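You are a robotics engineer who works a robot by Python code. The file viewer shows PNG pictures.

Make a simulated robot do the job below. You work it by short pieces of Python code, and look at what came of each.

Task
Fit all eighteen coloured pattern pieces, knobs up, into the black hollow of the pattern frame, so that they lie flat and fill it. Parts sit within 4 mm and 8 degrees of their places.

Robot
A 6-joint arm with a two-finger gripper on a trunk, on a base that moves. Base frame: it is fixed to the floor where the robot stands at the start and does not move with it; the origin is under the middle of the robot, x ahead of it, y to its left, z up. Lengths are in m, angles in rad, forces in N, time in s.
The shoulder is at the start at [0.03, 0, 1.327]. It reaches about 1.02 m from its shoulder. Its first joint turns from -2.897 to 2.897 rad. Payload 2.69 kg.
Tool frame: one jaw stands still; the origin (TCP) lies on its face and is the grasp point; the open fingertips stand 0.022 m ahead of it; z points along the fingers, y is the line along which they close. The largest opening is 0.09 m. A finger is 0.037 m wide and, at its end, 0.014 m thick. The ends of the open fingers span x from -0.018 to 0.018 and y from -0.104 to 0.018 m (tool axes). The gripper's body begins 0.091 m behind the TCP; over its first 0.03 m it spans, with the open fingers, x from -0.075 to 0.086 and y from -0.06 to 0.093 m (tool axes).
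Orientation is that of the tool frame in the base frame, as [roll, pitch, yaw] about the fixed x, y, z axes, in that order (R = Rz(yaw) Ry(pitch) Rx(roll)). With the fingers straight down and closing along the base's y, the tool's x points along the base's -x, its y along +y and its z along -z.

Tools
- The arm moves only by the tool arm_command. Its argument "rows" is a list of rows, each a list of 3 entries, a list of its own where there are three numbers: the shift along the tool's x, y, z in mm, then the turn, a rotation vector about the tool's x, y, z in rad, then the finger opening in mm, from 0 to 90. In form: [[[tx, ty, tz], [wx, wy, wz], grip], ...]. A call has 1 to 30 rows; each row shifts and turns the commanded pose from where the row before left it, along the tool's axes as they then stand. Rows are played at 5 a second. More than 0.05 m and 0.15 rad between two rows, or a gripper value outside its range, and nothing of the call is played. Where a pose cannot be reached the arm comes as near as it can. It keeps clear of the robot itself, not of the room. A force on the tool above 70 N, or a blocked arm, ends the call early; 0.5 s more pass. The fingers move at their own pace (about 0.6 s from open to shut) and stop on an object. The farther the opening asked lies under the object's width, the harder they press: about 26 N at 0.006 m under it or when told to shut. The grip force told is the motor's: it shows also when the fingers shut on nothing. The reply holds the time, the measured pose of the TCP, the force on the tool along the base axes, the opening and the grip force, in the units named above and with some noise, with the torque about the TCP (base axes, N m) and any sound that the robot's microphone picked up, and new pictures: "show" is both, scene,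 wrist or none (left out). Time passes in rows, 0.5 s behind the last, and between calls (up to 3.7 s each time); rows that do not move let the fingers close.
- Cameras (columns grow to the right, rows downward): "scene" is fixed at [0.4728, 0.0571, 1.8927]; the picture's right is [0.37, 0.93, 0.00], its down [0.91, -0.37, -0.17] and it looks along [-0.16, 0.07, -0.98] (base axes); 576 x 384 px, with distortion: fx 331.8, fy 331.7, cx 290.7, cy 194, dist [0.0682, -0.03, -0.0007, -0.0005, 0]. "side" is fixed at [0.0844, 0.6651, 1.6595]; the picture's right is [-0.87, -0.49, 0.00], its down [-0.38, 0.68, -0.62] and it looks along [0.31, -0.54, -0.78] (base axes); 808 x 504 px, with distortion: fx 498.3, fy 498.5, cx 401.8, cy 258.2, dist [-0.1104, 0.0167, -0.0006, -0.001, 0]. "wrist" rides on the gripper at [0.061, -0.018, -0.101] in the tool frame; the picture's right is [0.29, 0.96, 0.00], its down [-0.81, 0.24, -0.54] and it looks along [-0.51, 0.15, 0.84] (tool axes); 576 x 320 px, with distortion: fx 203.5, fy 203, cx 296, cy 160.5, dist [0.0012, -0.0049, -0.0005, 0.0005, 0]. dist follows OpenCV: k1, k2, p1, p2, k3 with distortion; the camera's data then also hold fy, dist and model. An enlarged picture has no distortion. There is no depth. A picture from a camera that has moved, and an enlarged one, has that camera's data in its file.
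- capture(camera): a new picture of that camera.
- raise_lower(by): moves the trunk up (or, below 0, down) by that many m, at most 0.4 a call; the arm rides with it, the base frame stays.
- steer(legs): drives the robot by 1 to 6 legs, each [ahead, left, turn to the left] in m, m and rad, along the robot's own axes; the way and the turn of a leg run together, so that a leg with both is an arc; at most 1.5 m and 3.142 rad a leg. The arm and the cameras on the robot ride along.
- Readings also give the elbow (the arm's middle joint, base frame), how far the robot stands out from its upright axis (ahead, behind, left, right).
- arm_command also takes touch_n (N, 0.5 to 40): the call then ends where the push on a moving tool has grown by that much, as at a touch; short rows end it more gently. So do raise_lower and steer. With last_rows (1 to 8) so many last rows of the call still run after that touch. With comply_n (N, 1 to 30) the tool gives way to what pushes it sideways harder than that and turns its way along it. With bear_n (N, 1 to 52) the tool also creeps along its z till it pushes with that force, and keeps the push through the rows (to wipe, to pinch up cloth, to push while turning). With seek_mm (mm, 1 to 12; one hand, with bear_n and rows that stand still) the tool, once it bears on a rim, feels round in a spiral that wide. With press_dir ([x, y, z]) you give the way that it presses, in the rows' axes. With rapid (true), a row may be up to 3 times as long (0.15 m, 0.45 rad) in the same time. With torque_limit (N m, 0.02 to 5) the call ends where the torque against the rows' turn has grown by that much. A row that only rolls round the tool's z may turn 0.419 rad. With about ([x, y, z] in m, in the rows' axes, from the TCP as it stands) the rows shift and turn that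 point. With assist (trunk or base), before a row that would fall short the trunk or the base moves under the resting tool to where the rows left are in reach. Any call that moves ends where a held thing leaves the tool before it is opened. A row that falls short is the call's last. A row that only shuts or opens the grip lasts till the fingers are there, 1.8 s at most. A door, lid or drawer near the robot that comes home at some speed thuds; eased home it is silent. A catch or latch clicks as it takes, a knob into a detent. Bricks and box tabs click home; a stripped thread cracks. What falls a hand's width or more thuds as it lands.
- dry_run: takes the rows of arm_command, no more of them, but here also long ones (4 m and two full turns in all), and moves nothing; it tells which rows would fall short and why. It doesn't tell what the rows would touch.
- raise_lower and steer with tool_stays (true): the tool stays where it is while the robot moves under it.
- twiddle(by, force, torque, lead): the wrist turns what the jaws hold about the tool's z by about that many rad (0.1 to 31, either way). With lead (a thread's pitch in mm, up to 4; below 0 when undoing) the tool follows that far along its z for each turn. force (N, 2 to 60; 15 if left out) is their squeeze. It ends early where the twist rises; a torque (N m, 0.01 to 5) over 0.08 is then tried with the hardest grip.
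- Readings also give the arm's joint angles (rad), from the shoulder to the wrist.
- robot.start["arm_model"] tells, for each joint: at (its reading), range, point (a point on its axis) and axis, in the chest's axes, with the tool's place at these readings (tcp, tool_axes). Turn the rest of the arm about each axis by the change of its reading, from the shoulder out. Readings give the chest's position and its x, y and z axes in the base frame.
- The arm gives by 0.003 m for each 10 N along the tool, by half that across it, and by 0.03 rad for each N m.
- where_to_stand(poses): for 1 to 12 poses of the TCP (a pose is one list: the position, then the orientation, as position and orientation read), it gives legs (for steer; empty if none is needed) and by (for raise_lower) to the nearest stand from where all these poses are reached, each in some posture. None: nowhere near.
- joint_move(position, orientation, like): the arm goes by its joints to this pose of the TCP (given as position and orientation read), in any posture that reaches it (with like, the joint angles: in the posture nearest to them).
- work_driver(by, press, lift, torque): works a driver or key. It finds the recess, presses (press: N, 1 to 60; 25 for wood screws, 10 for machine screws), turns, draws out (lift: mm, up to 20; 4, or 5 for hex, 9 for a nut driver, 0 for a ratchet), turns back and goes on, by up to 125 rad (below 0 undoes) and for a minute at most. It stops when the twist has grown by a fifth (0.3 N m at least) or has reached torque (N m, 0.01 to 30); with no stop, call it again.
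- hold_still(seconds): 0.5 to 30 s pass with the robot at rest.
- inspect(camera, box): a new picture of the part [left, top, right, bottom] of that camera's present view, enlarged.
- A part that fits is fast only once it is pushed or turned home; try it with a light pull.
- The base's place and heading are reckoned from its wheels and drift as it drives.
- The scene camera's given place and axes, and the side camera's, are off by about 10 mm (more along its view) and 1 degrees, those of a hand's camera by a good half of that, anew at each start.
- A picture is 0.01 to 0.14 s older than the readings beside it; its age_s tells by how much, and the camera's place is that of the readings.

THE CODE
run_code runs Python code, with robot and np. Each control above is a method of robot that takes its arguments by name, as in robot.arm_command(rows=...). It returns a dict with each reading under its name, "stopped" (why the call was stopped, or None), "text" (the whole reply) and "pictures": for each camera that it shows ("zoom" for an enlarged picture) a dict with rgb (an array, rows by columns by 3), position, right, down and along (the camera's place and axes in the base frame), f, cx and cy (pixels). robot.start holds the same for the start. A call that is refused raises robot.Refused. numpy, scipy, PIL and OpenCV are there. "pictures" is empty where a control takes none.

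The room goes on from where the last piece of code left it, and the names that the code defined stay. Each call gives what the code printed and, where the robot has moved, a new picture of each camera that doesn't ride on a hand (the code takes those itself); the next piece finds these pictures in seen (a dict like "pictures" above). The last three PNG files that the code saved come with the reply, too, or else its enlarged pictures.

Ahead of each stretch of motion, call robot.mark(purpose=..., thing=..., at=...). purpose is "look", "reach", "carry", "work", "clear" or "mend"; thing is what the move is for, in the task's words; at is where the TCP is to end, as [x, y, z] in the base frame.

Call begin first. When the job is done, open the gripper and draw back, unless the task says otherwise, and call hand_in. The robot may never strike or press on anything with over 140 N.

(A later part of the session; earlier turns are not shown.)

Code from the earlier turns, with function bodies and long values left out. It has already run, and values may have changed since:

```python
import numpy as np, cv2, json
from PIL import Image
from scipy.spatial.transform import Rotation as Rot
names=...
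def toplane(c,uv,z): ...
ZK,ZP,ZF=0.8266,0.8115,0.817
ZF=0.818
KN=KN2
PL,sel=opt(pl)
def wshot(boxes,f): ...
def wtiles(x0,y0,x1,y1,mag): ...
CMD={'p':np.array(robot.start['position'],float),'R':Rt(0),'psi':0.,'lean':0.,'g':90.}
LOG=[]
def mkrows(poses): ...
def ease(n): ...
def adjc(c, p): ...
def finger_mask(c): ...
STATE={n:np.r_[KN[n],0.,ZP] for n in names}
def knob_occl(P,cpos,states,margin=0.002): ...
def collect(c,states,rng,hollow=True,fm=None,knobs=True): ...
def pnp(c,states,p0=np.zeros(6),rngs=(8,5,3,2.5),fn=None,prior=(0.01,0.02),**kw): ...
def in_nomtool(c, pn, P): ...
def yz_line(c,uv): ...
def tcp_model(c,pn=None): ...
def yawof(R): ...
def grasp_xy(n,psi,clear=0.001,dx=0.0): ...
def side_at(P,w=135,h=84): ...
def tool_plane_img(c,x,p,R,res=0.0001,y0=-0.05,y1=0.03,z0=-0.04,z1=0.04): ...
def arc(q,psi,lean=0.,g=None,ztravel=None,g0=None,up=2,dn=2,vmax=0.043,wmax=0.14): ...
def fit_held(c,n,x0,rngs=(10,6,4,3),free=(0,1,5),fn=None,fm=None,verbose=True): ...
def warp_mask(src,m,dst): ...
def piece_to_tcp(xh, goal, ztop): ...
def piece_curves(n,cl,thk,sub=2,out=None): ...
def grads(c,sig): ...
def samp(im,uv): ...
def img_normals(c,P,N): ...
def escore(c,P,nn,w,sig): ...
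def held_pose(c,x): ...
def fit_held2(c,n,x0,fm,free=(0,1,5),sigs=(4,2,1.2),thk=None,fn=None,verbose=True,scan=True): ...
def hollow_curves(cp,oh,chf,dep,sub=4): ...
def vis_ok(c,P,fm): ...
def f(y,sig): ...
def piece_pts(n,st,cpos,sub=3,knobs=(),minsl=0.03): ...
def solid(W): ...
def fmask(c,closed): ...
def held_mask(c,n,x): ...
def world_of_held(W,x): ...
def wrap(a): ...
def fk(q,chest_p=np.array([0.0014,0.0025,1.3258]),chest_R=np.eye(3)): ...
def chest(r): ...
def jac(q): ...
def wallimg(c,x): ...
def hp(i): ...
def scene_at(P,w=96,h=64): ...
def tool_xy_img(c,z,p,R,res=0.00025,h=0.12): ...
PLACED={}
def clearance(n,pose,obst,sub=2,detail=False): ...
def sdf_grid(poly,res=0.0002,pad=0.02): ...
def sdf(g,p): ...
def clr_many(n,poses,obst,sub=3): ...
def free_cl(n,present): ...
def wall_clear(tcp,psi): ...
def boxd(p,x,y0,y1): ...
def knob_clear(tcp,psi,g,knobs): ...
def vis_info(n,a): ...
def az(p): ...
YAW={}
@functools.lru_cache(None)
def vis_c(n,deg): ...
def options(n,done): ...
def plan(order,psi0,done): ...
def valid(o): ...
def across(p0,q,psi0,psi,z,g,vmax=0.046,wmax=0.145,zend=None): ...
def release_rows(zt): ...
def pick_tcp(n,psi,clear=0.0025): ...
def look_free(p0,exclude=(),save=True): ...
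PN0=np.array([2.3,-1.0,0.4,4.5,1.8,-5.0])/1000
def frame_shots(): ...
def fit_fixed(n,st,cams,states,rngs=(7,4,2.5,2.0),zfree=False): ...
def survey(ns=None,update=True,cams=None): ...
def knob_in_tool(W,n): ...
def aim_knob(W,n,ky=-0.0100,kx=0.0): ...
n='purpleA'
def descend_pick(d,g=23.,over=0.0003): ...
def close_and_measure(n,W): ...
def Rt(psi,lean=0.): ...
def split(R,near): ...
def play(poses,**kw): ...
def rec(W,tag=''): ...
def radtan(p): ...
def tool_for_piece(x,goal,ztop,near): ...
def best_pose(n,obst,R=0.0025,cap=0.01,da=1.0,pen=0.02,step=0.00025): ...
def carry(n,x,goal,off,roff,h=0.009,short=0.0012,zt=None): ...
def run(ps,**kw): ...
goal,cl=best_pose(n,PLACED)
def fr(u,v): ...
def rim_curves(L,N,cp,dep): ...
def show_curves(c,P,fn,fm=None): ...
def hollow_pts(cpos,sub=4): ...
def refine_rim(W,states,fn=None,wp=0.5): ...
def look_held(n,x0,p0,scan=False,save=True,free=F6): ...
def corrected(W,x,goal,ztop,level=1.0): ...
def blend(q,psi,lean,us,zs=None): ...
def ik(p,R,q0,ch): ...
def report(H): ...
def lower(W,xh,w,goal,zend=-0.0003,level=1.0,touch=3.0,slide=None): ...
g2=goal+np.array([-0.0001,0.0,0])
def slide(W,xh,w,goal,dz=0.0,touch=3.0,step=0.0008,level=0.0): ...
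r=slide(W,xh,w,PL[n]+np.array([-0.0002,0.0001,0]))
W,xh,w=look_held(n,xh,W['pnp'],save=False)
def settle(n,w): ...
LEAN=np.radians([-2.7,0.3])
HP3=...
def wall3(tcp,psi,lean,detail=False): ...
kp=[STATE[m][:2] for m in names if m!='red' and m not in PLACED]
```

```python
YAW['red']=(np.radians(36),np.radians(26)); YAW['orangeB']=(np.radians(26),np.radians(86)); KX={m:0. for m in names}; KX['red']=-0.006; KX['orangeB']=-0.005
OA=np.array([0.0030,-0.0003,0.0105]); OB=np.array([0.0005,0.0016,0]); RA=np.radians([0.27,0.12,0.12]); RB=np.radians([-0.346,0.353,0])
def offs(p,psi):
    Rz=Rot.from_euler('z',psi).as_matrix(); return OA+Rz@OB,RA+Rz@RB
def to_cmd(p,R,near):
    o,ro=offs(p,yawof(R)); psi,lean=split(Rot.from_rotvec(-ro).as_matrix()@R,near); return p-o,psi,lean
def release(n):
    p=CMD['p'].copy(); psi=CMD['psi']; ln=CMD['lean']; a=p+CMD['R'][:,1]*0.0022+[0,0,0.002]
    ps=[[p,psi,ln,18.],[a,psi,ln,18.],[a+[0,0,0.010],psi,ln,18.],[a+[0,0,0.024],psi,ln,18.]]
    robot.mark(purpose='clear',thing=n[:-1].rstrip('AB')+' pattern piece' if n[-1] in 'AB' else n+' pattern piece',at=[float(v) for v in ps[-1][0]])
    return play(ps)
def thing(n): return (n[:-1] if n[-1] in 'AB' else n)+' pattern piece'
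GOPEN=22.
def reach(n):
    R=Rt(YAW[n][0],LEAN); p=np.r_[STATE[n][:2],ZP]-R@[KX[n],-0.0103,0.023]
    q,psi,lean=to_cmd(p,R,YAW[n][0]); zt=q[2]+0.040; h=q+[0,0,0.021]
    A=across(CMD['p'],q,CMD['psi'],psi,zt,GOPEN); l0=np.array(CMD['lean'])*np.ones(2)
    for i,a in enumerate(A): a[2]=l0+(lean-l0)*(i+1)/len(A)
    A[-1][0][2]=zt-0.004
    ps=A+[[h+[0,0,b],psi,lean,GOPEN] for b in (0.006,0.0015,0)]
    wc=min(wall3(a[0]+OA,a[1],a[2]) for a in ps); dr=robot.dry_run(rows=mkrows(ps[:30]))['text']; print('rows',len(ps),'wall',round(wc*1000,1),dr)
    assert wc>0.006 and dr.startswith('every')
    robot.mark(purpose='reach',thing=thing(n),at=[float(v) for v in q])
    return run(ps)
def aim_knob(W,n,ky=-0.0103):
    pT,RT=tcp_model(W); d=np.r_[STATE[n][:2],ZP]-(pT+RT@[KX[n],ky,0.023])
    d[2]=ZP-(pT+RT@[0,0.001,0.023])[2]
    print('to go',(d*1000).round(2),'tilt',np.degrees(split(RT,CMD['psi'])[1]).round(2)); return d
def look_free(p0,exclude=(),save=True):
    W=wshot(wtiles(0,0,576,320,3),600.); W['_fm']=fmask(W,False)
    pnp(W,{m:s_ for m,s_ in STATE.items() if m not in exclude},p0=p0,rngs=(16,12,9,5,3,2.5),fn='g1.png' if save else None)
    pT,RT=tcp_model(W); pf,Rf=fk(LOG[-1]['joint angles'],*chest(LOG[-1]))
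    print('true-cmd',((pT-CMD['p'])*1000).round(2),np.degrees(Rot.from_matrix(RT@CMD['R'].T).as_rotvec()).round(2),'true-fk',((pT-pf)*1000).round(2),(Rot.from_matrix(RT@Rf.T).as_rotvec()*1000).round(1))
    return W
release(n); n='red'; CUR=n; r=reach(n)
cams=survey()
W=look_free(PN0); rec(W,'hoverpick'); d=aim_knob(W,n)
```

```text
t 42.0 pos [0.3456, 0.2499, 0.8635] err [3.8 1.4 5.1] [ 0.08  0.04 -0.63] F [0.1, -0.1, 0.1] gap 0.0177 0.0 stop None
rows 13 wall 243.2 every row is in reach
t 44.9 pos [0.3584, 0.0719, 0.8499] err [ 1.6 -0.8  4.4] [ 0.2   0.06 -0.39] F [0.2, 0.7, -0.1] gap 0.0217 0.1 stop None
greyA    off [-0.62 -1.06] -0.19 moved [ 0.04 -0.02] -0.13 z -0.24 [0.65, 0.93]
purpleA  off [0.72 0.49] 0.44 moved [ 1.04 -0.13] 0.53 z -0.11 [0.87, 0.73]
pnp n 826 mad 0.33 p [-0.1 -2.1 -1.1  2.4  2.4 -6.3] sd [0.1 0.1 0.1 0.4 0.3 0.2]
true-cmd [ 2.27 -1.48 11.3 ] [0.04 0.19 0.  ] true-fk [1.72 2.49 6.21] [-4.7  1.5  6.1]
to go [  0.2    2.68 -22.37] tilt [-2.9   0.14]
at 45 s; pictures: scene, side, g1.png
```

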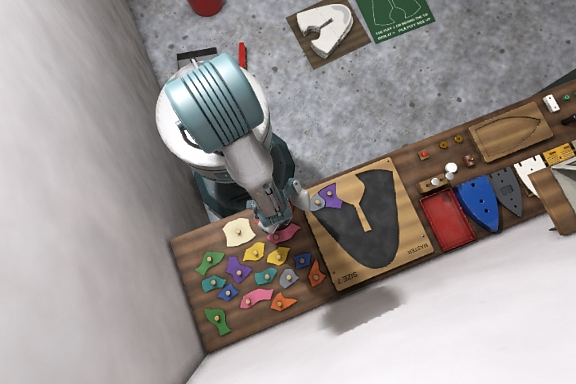

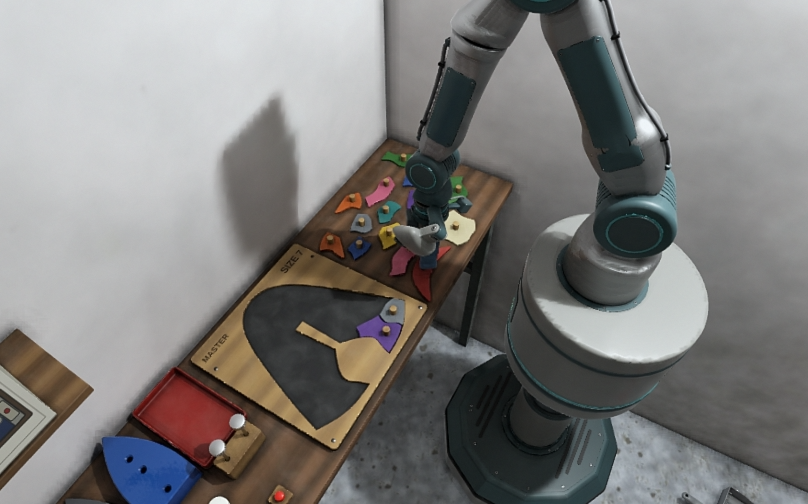

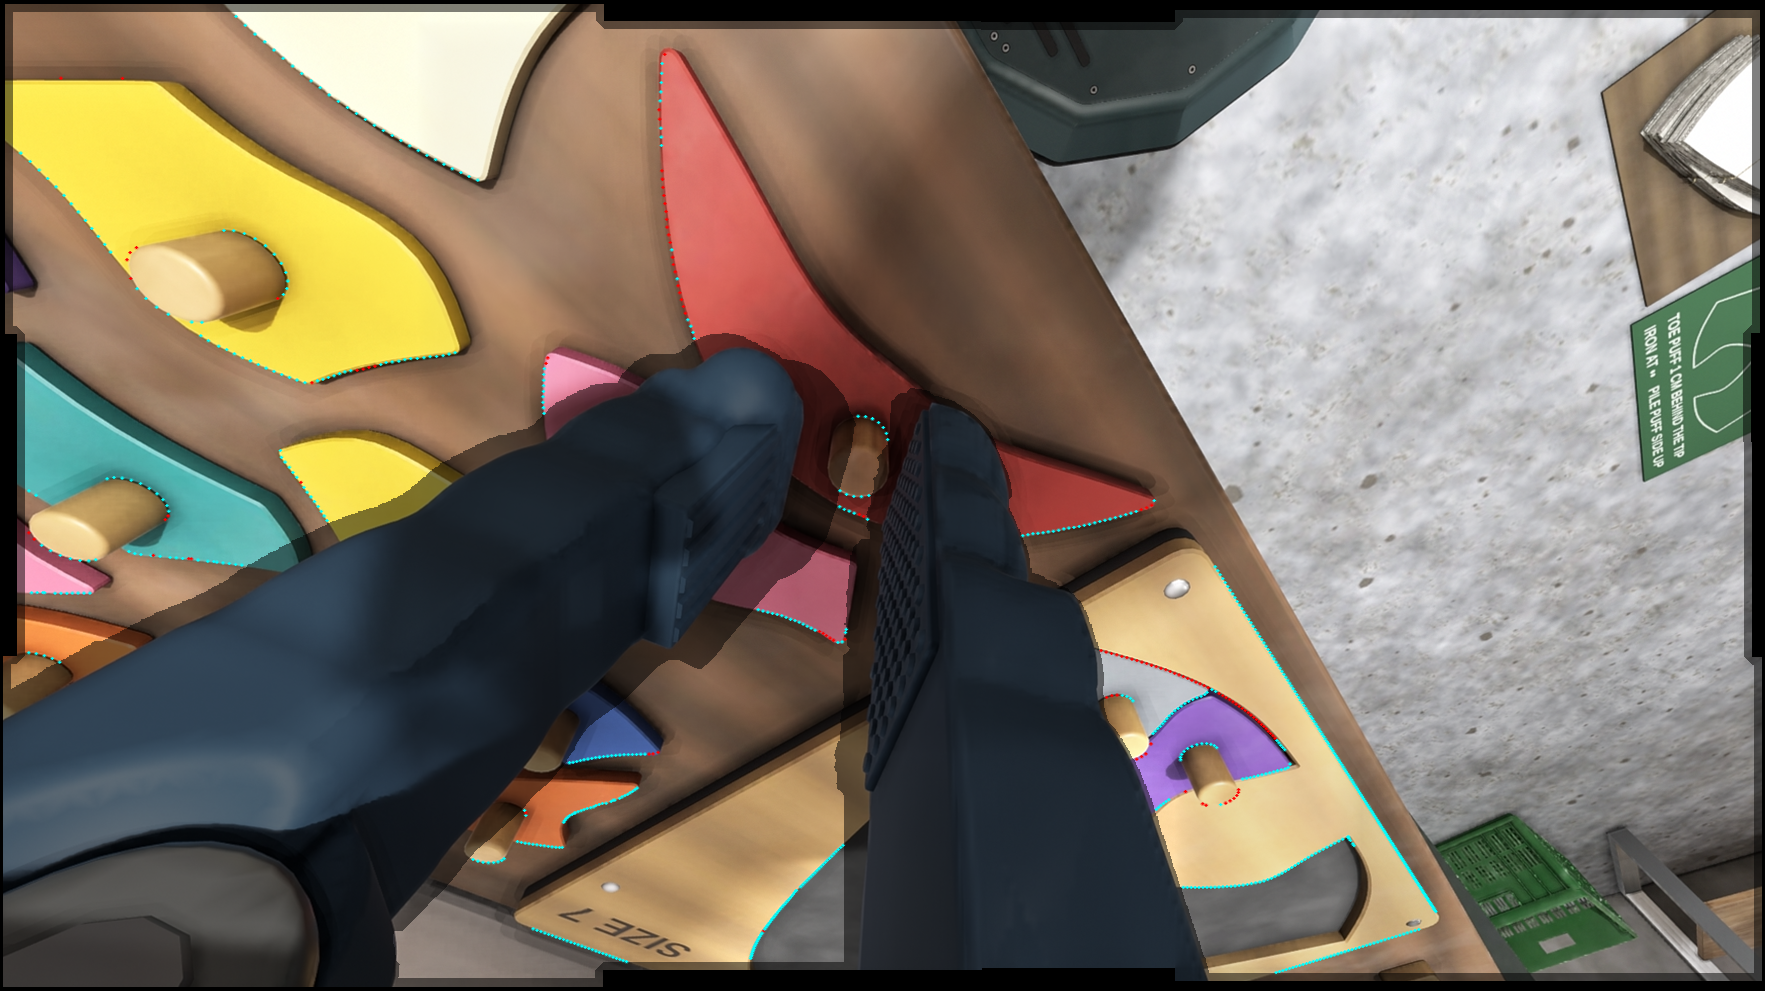

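```python
def grasp(n,W,d,g=10.,over=0.0005):
    p0=CMD['p'].copy(); psi=CMD['psi']; ln=CMD['lean']; dz=d[2]-over
    ps=[(p0+np.r_[d[:2],-0.003],psi,ln,GOPEN)]+[(p0+np.r_[d[:2],dz+h],psi,ln,GOPEN) for h in (0.012,0.007,0.003,0.0009,0)]
    zs=LOG[-1]['position'][2]-p0[2]
    r=play(ps,touch_n=4.0)
    if r['stopped']: CMD['p'][2]=r['position'][2]-zs
    W=look_free(W['pnp'],save=False); rec(W,'down'); d=aim_knob(W,n)
    assert -0.0007<d[2]<0.001,'not down'
    pT,RT=tcp_model(W); k=RT.T@(np.r_[STATE[n][:2],ZP]-pT)
    r=play([(CMD['p'].copy(),psi,ln,g)])
    x0=np.r_[k[0],-0.008,0.023,np.radians(2.7),0,STATE[n][2]-yawof(RT)]
    W,x,w=look_held(n,x0,W['pnp'],save=False)
    print('on table: moved',((w[:2]-STATE[n][:2])*1000).round(2),np.degrees(wrap(w[2]-STATE[n][2])).round(2),'z',round((w[3]-ZP)*1000,2))
    return W,x,w
W,xh,w=grasp(n,W,d)
assert 0.012<LOG[-1]['finger_gap']<0.0145
robot.mark(purpose='carry',thing=thing(n),at=[0.607,0.33,0.833])
p0=CMD['p'].copy()
r=play([[p0+[0,0,dz],CMD['psi'],CMD['lean'],CMD['g']] for dz in (0.003,0.012,0.024,0.033)])
W,xh,w=look_held(n,xh,W['pnp'])
```

```text
t 46.6 pos [0.3588, 0.0753, 0.8274] err [ 1.8 -0.1  4.8] [ 0.2   0.06 -0.39] F [-0.4, 0.5, 0.4] gap 0.0217 0.1 stop None
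pnp n 685 mad 0.33 p [ 0.9 -1.6  0.6  5.   3.6 -3.5] sd [0.1 0.1 0.1 0.4 0.3 0.2]
true-cmd [ 2.14 -0.08 12.  ] [0.04 0.25 0.04] true-fk [1.21 2.16 6.31] [-5.   3.5  7.2]
to go [ 0.15 -1.41 -0.2 ] tilt [-2.94  0.19]
t 47.6 pos [0.3591, 0.0756, 0.8275] err [2.1 0.2 4.9] [ 0.18  0.19 -0.39] F [0.4, 0.5, 0.3] gap 0.0132 11.6 stop None
held red mm [-5.51 -7.92 22.67] deg [  2.85  -0.4  -35.76] n 657 score 3.663
pnp n 643 mad 0.32 p [ 0.6 -2.7 -1.6  5.4  1.7 -4.8] sd [0.1 0.1 0.1 0.5 0.3 0.2]
rim refine [ 0.47  0.15  0.1  -0.63 -1.36  0.15] score 5.23 n 1677
piece-nominal mm [-245.83 -248.84] deg 10.26 top-ZF -6.19 (-6.5..-6.0) | true-cmd [ 2.29  0.69 12.27] [ 0.03  0.37 -0.03] true-fk [0.7 2.6 6.2] [-5.8  2.4  5.7]
on table: moved [-1.83  3.78] 0.08 z 0.31
t 49.3 pos [0.3576, 0.0735, 0.8611] err [ 0.6 -1.9  5.5] [ 0.23  0.22 -0.39] F [-0.2, 0.2, 0.4] gap 0.0132 11.6 stop None
held red mm [-5.78 -8.11 22.99] deg [  2.95  -0.2  -36.  ] n 653 score 3.644
pnp n 875 mad 0.31 p [-0.1 -2.8 -0.6  2.2  2.4 -5.5] sd [0.1 0.1 0.1 0.3 0.2 0.2]
rim refine [ 0.32  0.38 -0.03  0.67 -0.56  0.79] score 5.31 n 2292
piece-nominal mm [-246.55 -250.13] deg 10.0 top-ZF 26.56 (26.5..26.7) | true-cmd [ 1.25 -0.6  12.35] [-0.02  0.34 -0.06] true-fk [1.1 2.6 6.2] [-5.8  2.4  4.1]
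at 49 s; pictures: scene, side, g1.png, g2.png
```

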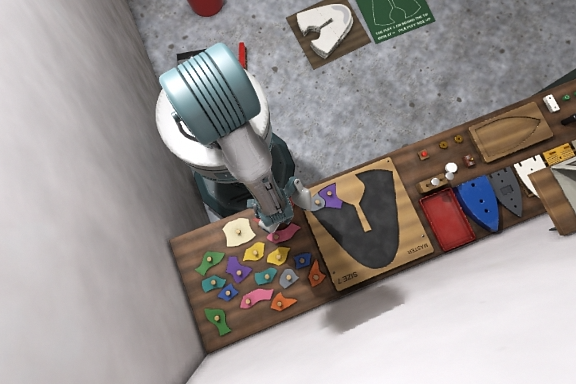

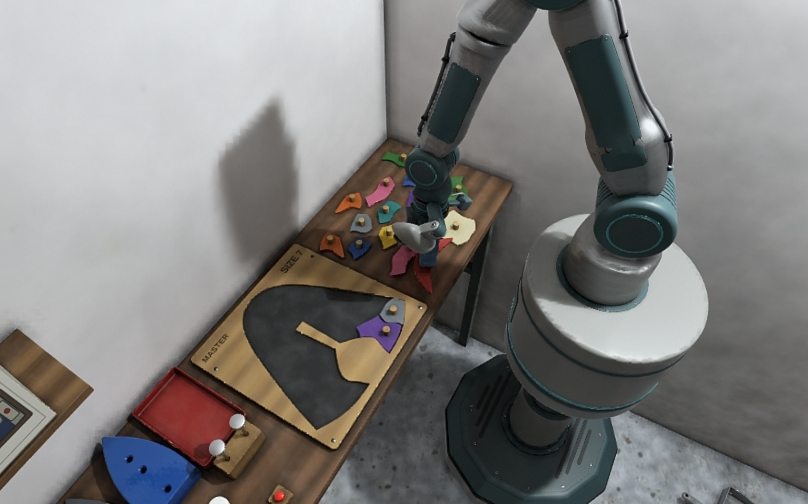

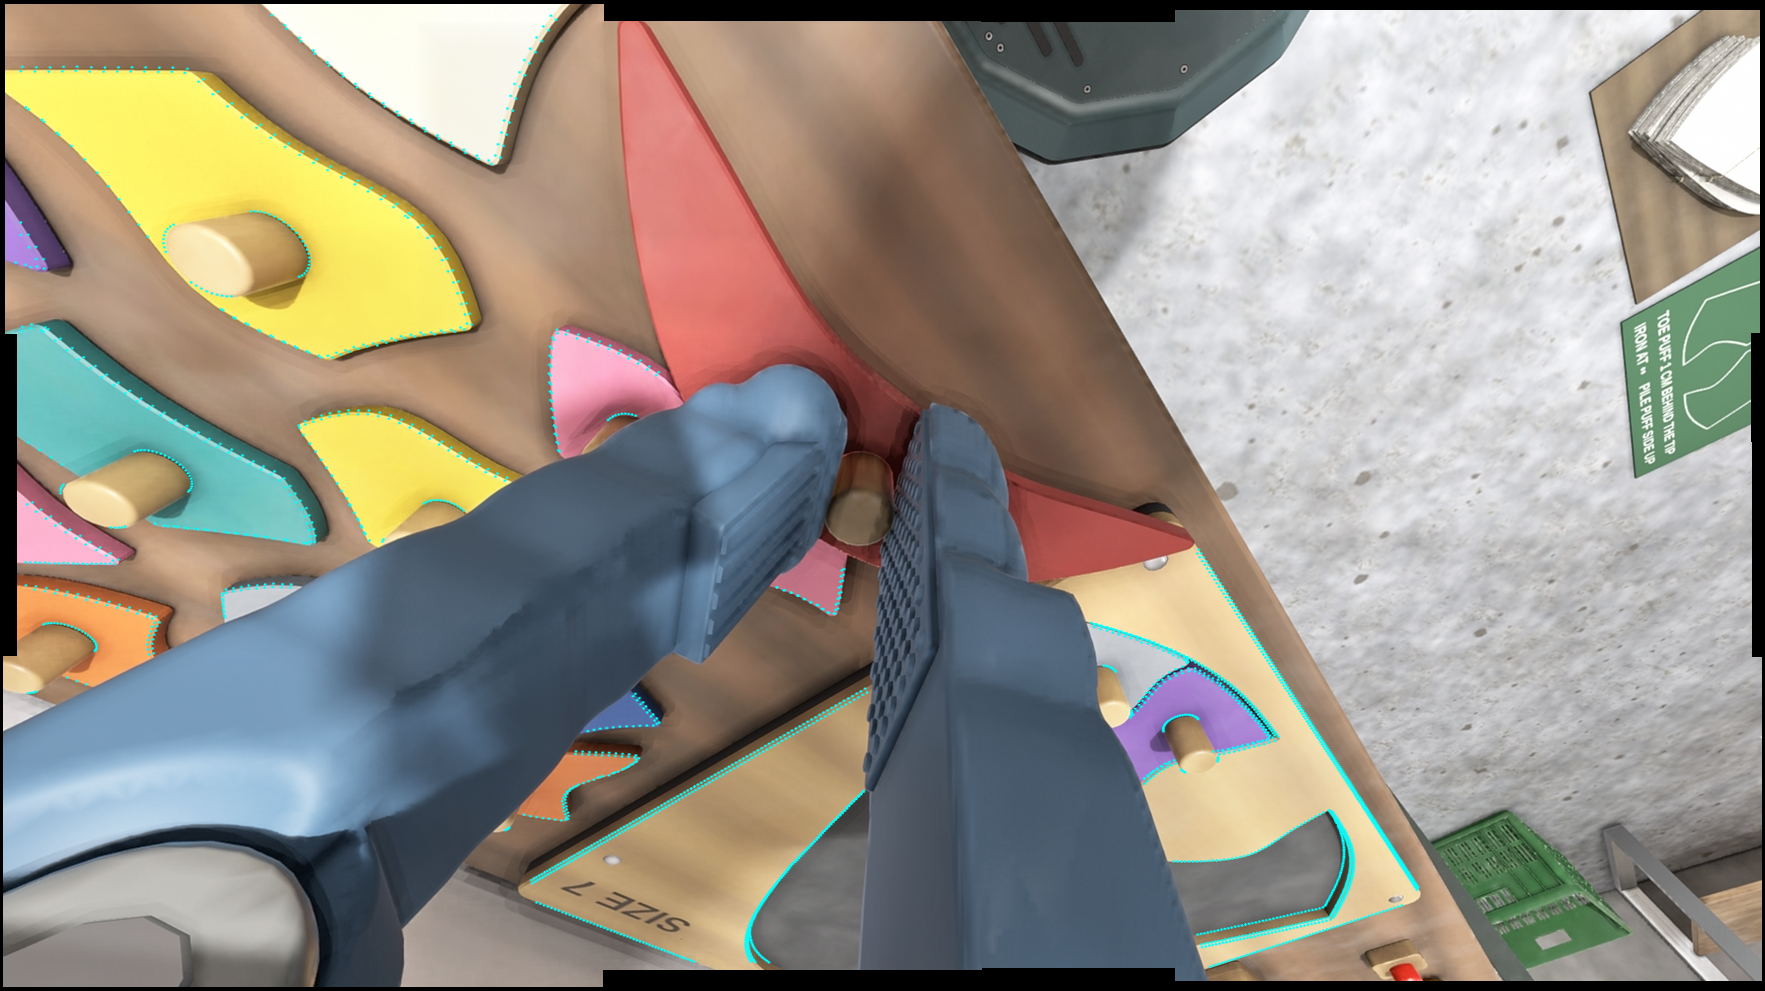

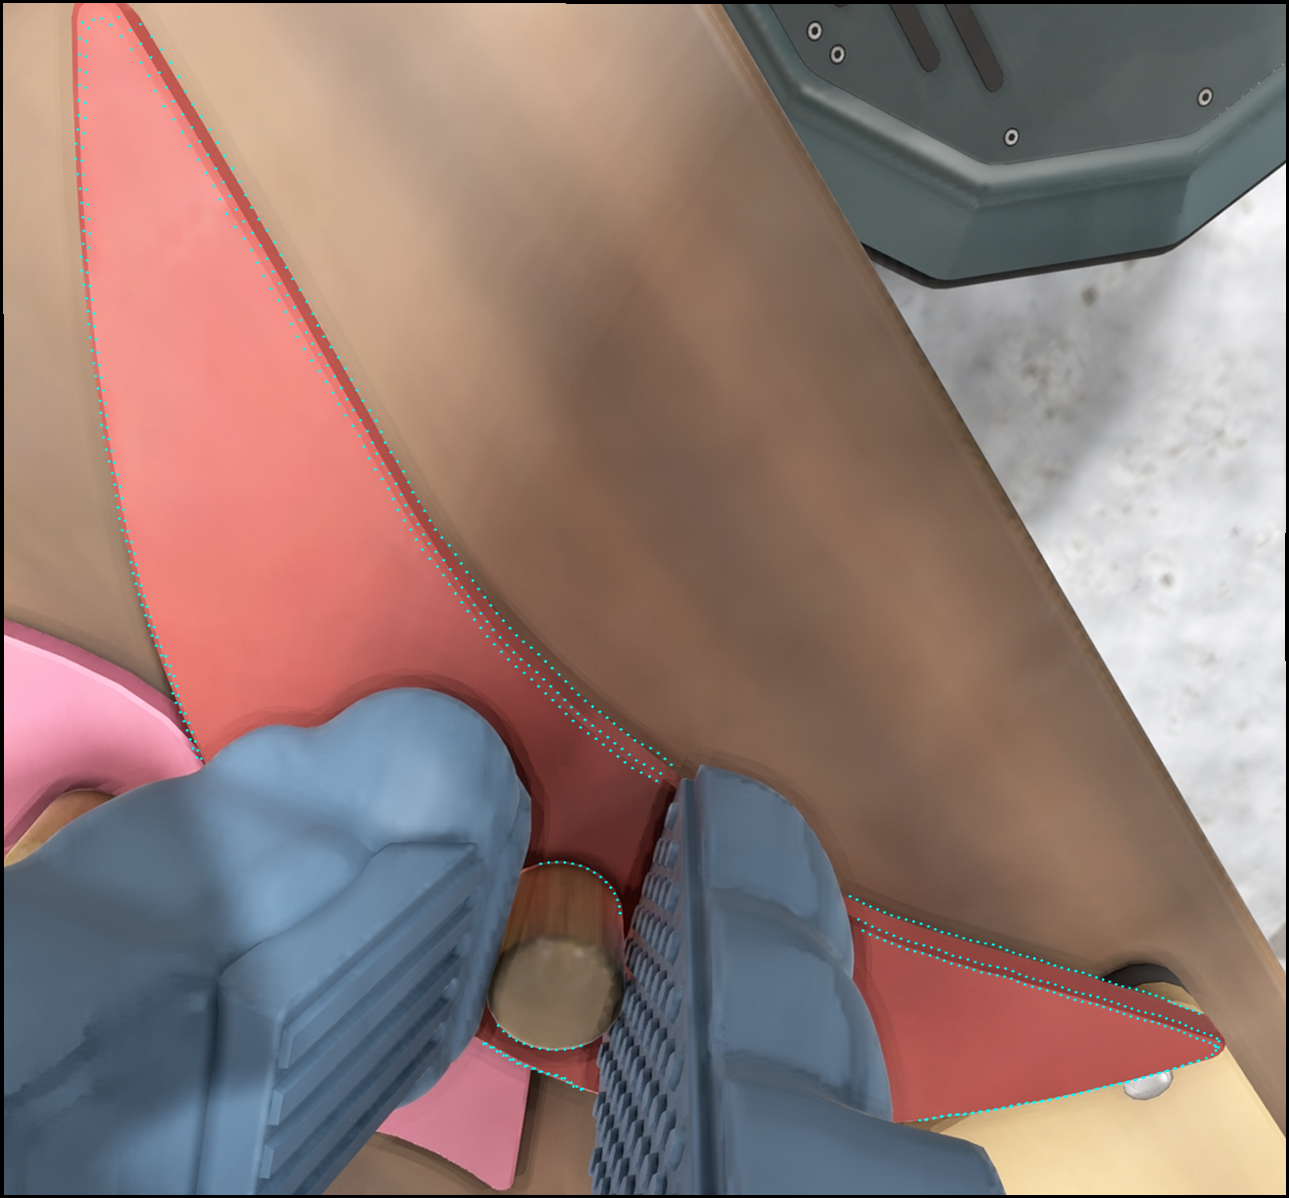

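```python
def carry(n,x,goal,h=0.010,lifted=False,zt=None):
    near=CMD['psi']+wrap(goal[2]-STATE[n][2])
    p,R=tool_for_piece(x,goal,ZF+h,near); q,psi,lean=to_cmd(p,R,near)
    p0=CMD['p'].copy(); g=CMD['g']; zt=ZP+0.023-OA[2]+0.038
    ps=[] if lifted else [[np.r_[p0[:2],p0[2]+dz],CMD['psi'],CMD['lean'],g] for dz in (0.004,0.016,0.030)]
    A=across(p0,q,CMD['psi'],psi,zt,g); l0=np.array(CMD['lean'])*np.ones(2)
    for i,a in enumerate(A): a[2]=l0+(lean-l0)*(i+1)/len(A)
    A[-1][0][2]=zt-0.003
    ps+=A+[[q+[0,0,b],psi,lean,g] for b in (0.008,0.002,0)]
    wc=min(wall3(a[0]+OA,a[1],a[2]) for a in ps); dr=robot.dry_run(rows=mkrows(ps[:30]))['text']; print('rows',len(ps),'wall',round(wc*1000,1),dr)
    assert wc>0.006 and dr.startswith('every')
    robot.mark(purpose='carry',thing=thing(n),at=[float(v) for v in q-[0,0,h]])
    return run(ps)
OA=np.array([0.0028,-0.0006,0.0112])
entry=PL[n]+np.array([-0.009,0,0]); print(clearance(n,entry,PLACED,detail=True))
r=carry(n,xh,entry,lifted=True); print(r['joint angles'])
W,xh,w=look_held(n,xh,PN0); rec(W,'hoverplace')
pT,RT=tcp_model(W); print(wall3(pT,*split(RT,CMD['psi']),True))
c=scene_at(pT+[0,0,0.1],120,84); Image.fromarray(c['rgb']).resize((1152,768),Image.LANCZOS).save('g3.png')
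```

```text
{'wall': 5.0}
rows 13 wall 20.9 every row is in reach
t 52.8 pos [0.5963, 0.3267, 0.844] err [2.6 1.4 3.8] [ 0.05  0.18 -0.01] F [0.2, -0.1, -0.9] gap 0.0132 11.5 stop None
[-0.503, 0.927, 0.0, 1.396, 0.073, 0.813, 0.005]
held red mm [-5.7  -8.17 22.85] deg [  2.92  -0.28 -36.04] n 653 score 4.254
pnp n 169 mad 0.09 p [ 4.1 -2.4 -0.8  3.8  0.8 -7.6] sd [0.6 0.2 1.  1.  3.7 0.6]
rim refine [-0.59  0.1   0.5  -0.23  1.38  1.7 ] score 5.49 n 564
piece-nominal mm [-8.96  0.55] deg 0.12 top-ZF 9.65 (9.4..9.7) | true-cmd [ 2.61  1.66 10.71] [-0.14  0.26  0.27] true-fk [1.  4.1 5. ] [-4.6  2.7  5.7]
clearance {'wall': 4.62}
(np.float64(19.9), 31, np.float64(545.7), 3)
at 53 s; pictures: scene, side, g1.png, g2.png, g3.png
```

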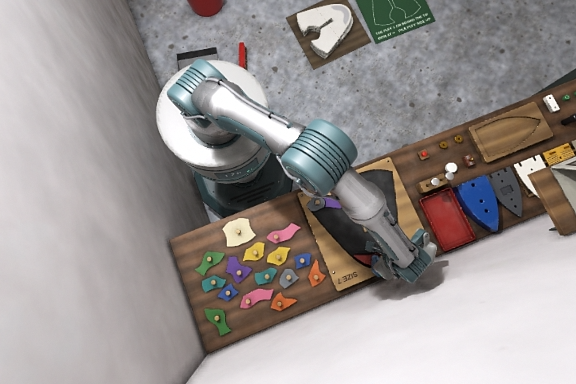

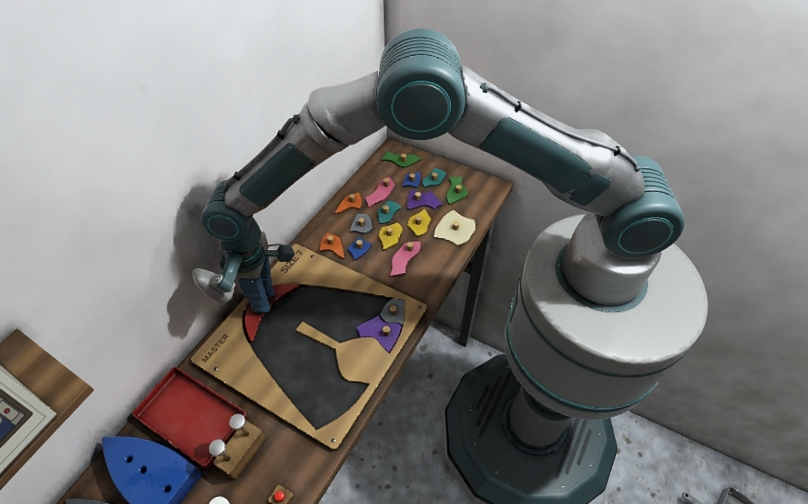

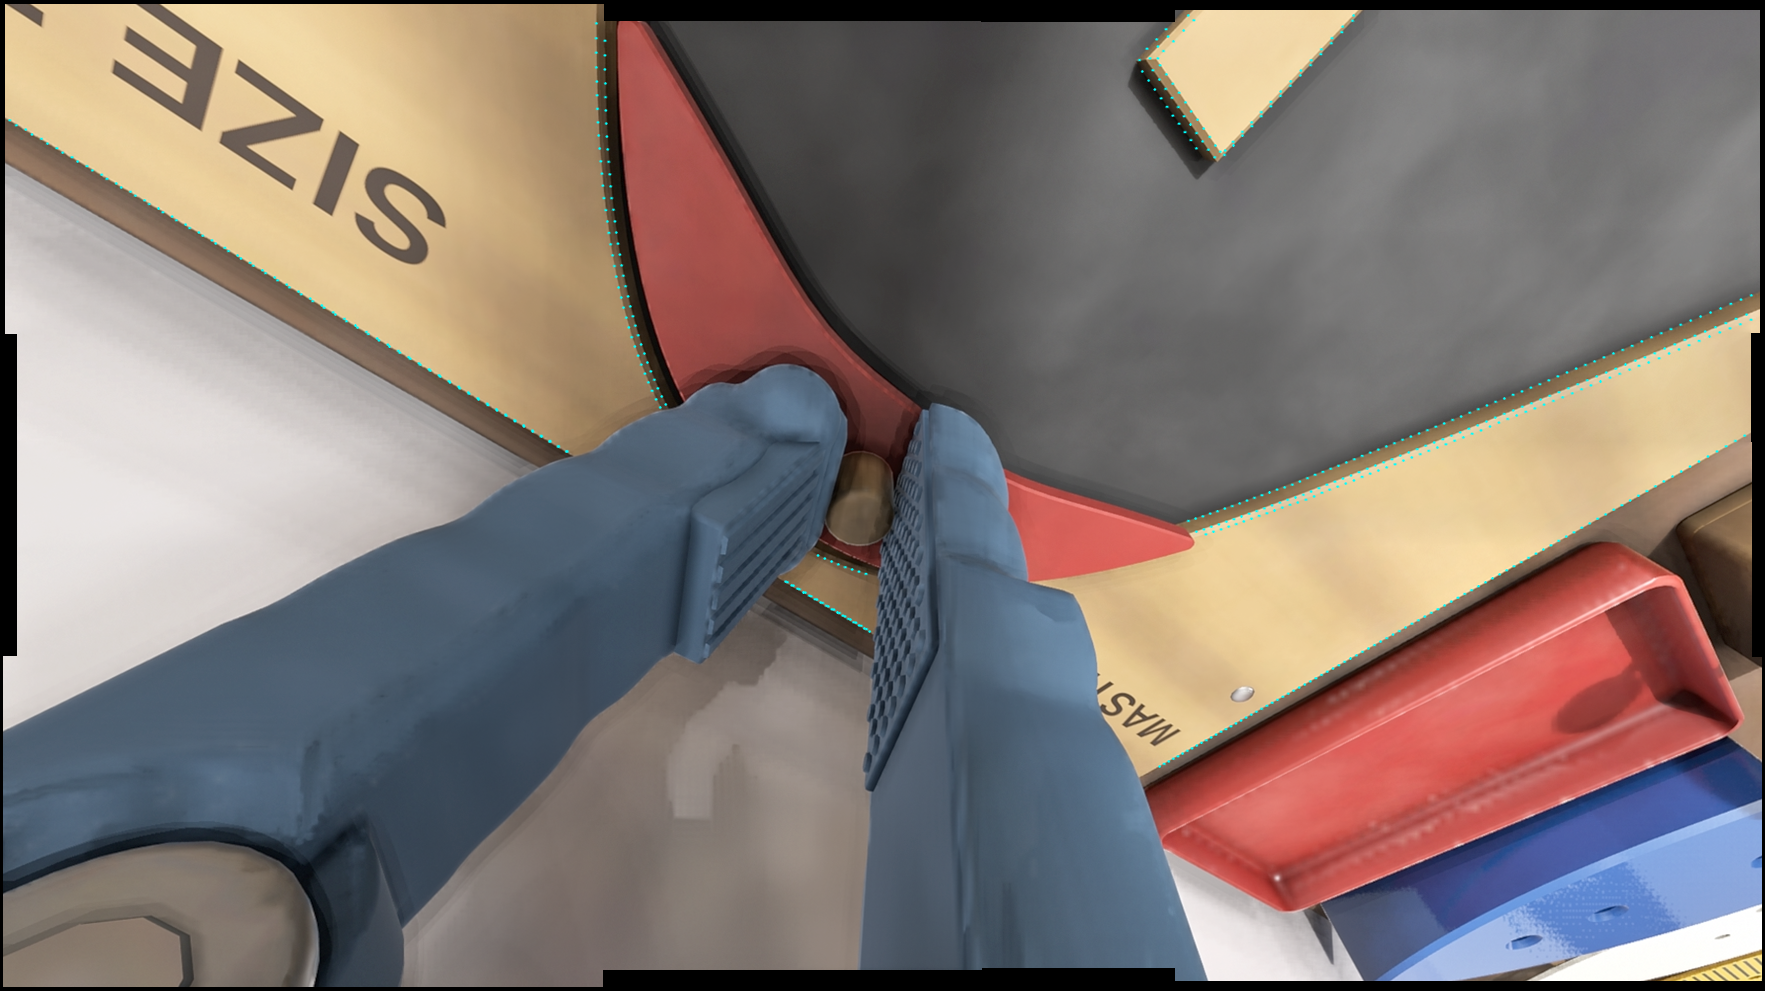

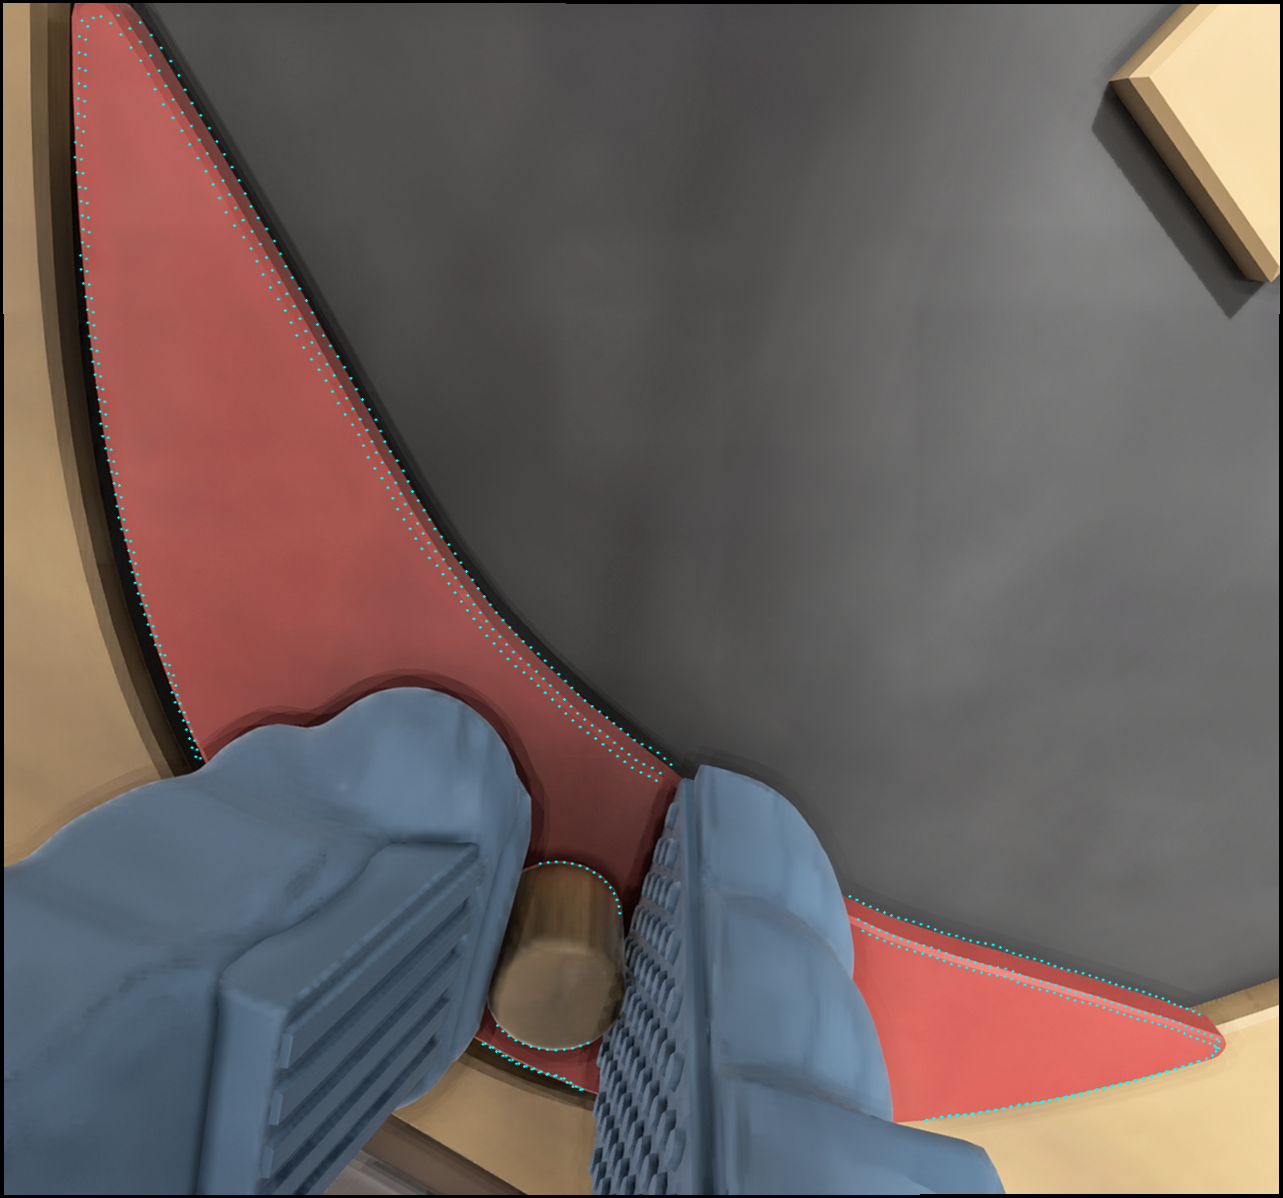

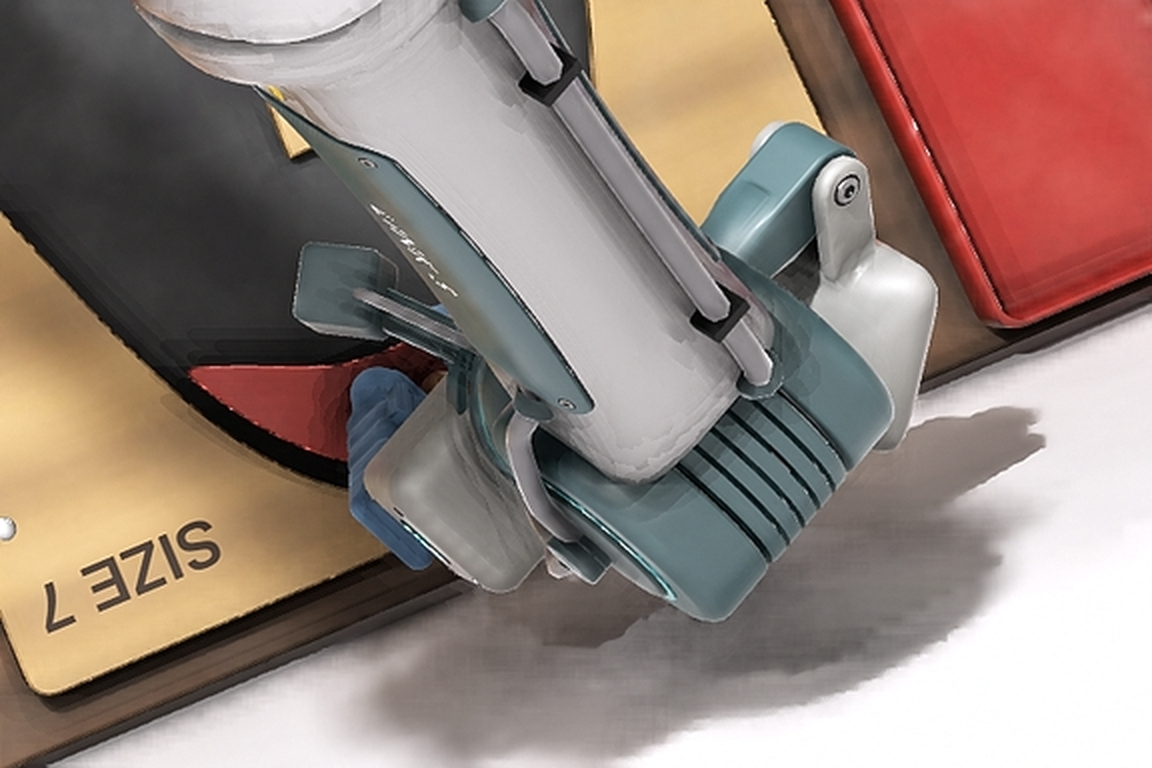

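```python
cl=[]
for uv,dz in [((720,621),0.238),((505,592),0.10),((895,447),0.13),((420,570),0.07)]:
    P=toplane(c,np.array(uv)/2,pT[2]+dz)[0]; cl.append(0.6725-P[0])
print(np.array(cl)*1000); assert min(cl)>0.014
def set_and_slide(W,xh,w,entry,goal,zs=0.0008,touch=3.0):
    q1,psi1,l1=corrected(W,xh,entry,ZF+zs); q2,psi2,l2=corrected(W,xh,goal,ZF+0.0001); p0=CMD['p'].copy(); g=CMD['g']
    D=p0[2]-q1[2]
    ps=blend(q1,psi1,l1,[0.8,1,1,1],[0.001/D,0.35,0.72,1.0])
    L=np.linalg.norm(q2-q1); rem=[]; s_=0.0
    for st in (0.0006,0.001,0.0016,0.0024,0.003,0.003,0.003):
        if s_>=L-0.0007: break
        rem.append(s_); s_+=st
    for s_ in rem[::-1]:
        u=1-s_/L; ps.append([q1+(q2-q1)*u,psi1+(psi2-psi1)*u,l1+(l2-l1)*u,g])
    zoff=np.array(LOG[-1]['position'])-p0
    r=play(ps,touch_n=touch)
    if r['stopped']:
        # the aim now lies on the path, as far as the tool got
        pth=np.array([p0]+[a[0] for a in ps]); est=np.array(r['position'])-zoff
        fine=np.concatenate([np.linspace(a,b,20) for a,b in zip(pth[:-1],pth[1:])]); j=np.linalg.norm(fine-est,axis=1).argmin(); a=ps[j//20]
        CMD.update(p=fine[j],psi=a[1],lean=a[2],R=Rt(a[1],a[2]))
    return r
goal=PL[n]+np.array([0.0007,0.0003,0])
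r=set_and_slide(W,xh,w,entry,goal)
W,xh,w=look_held(n,xh,W['pnp']); rec(W,'in')
```

```text
[22.146  22.634  23.5143 32.7621]
t 55.1 pos [0.6054, 0.3248, 0.8339] err [ 2.  -0.3  3.2] [0.17 0.1  0.11] F [-0.7, -0.7, -0.1] gap 0.0132 11.7 stop None
held red mm [-5.73 -8.07 22.91] deg [  2.88  -0.34 -35.96] n 653 score 4.075
pnp n 150 mad 0.11 p [ 3.1 -1.9 -0.4  3.4  0.4 -9. ] sd [0.5 0.2 1.  1.  3.5 0.6]
rim refine [-0.23  0.18  0.73 -0.18  2.24  0.1 ] score 5.67 n 438
piece-nominal mm [-0.17 -0.35] deg 0.32 top-ZF -0.28 (-0.6..-0.1) | true-cmd [ 1.72  0.83 10.39] [-0.01  0.2   0.51] true-fk [0.5 4.7 3.6] [-4.9  3.4  8.5]
clearance {'wall': 0.1}
at 55 s; pictures: scene, side, g1.png, g2.png
```

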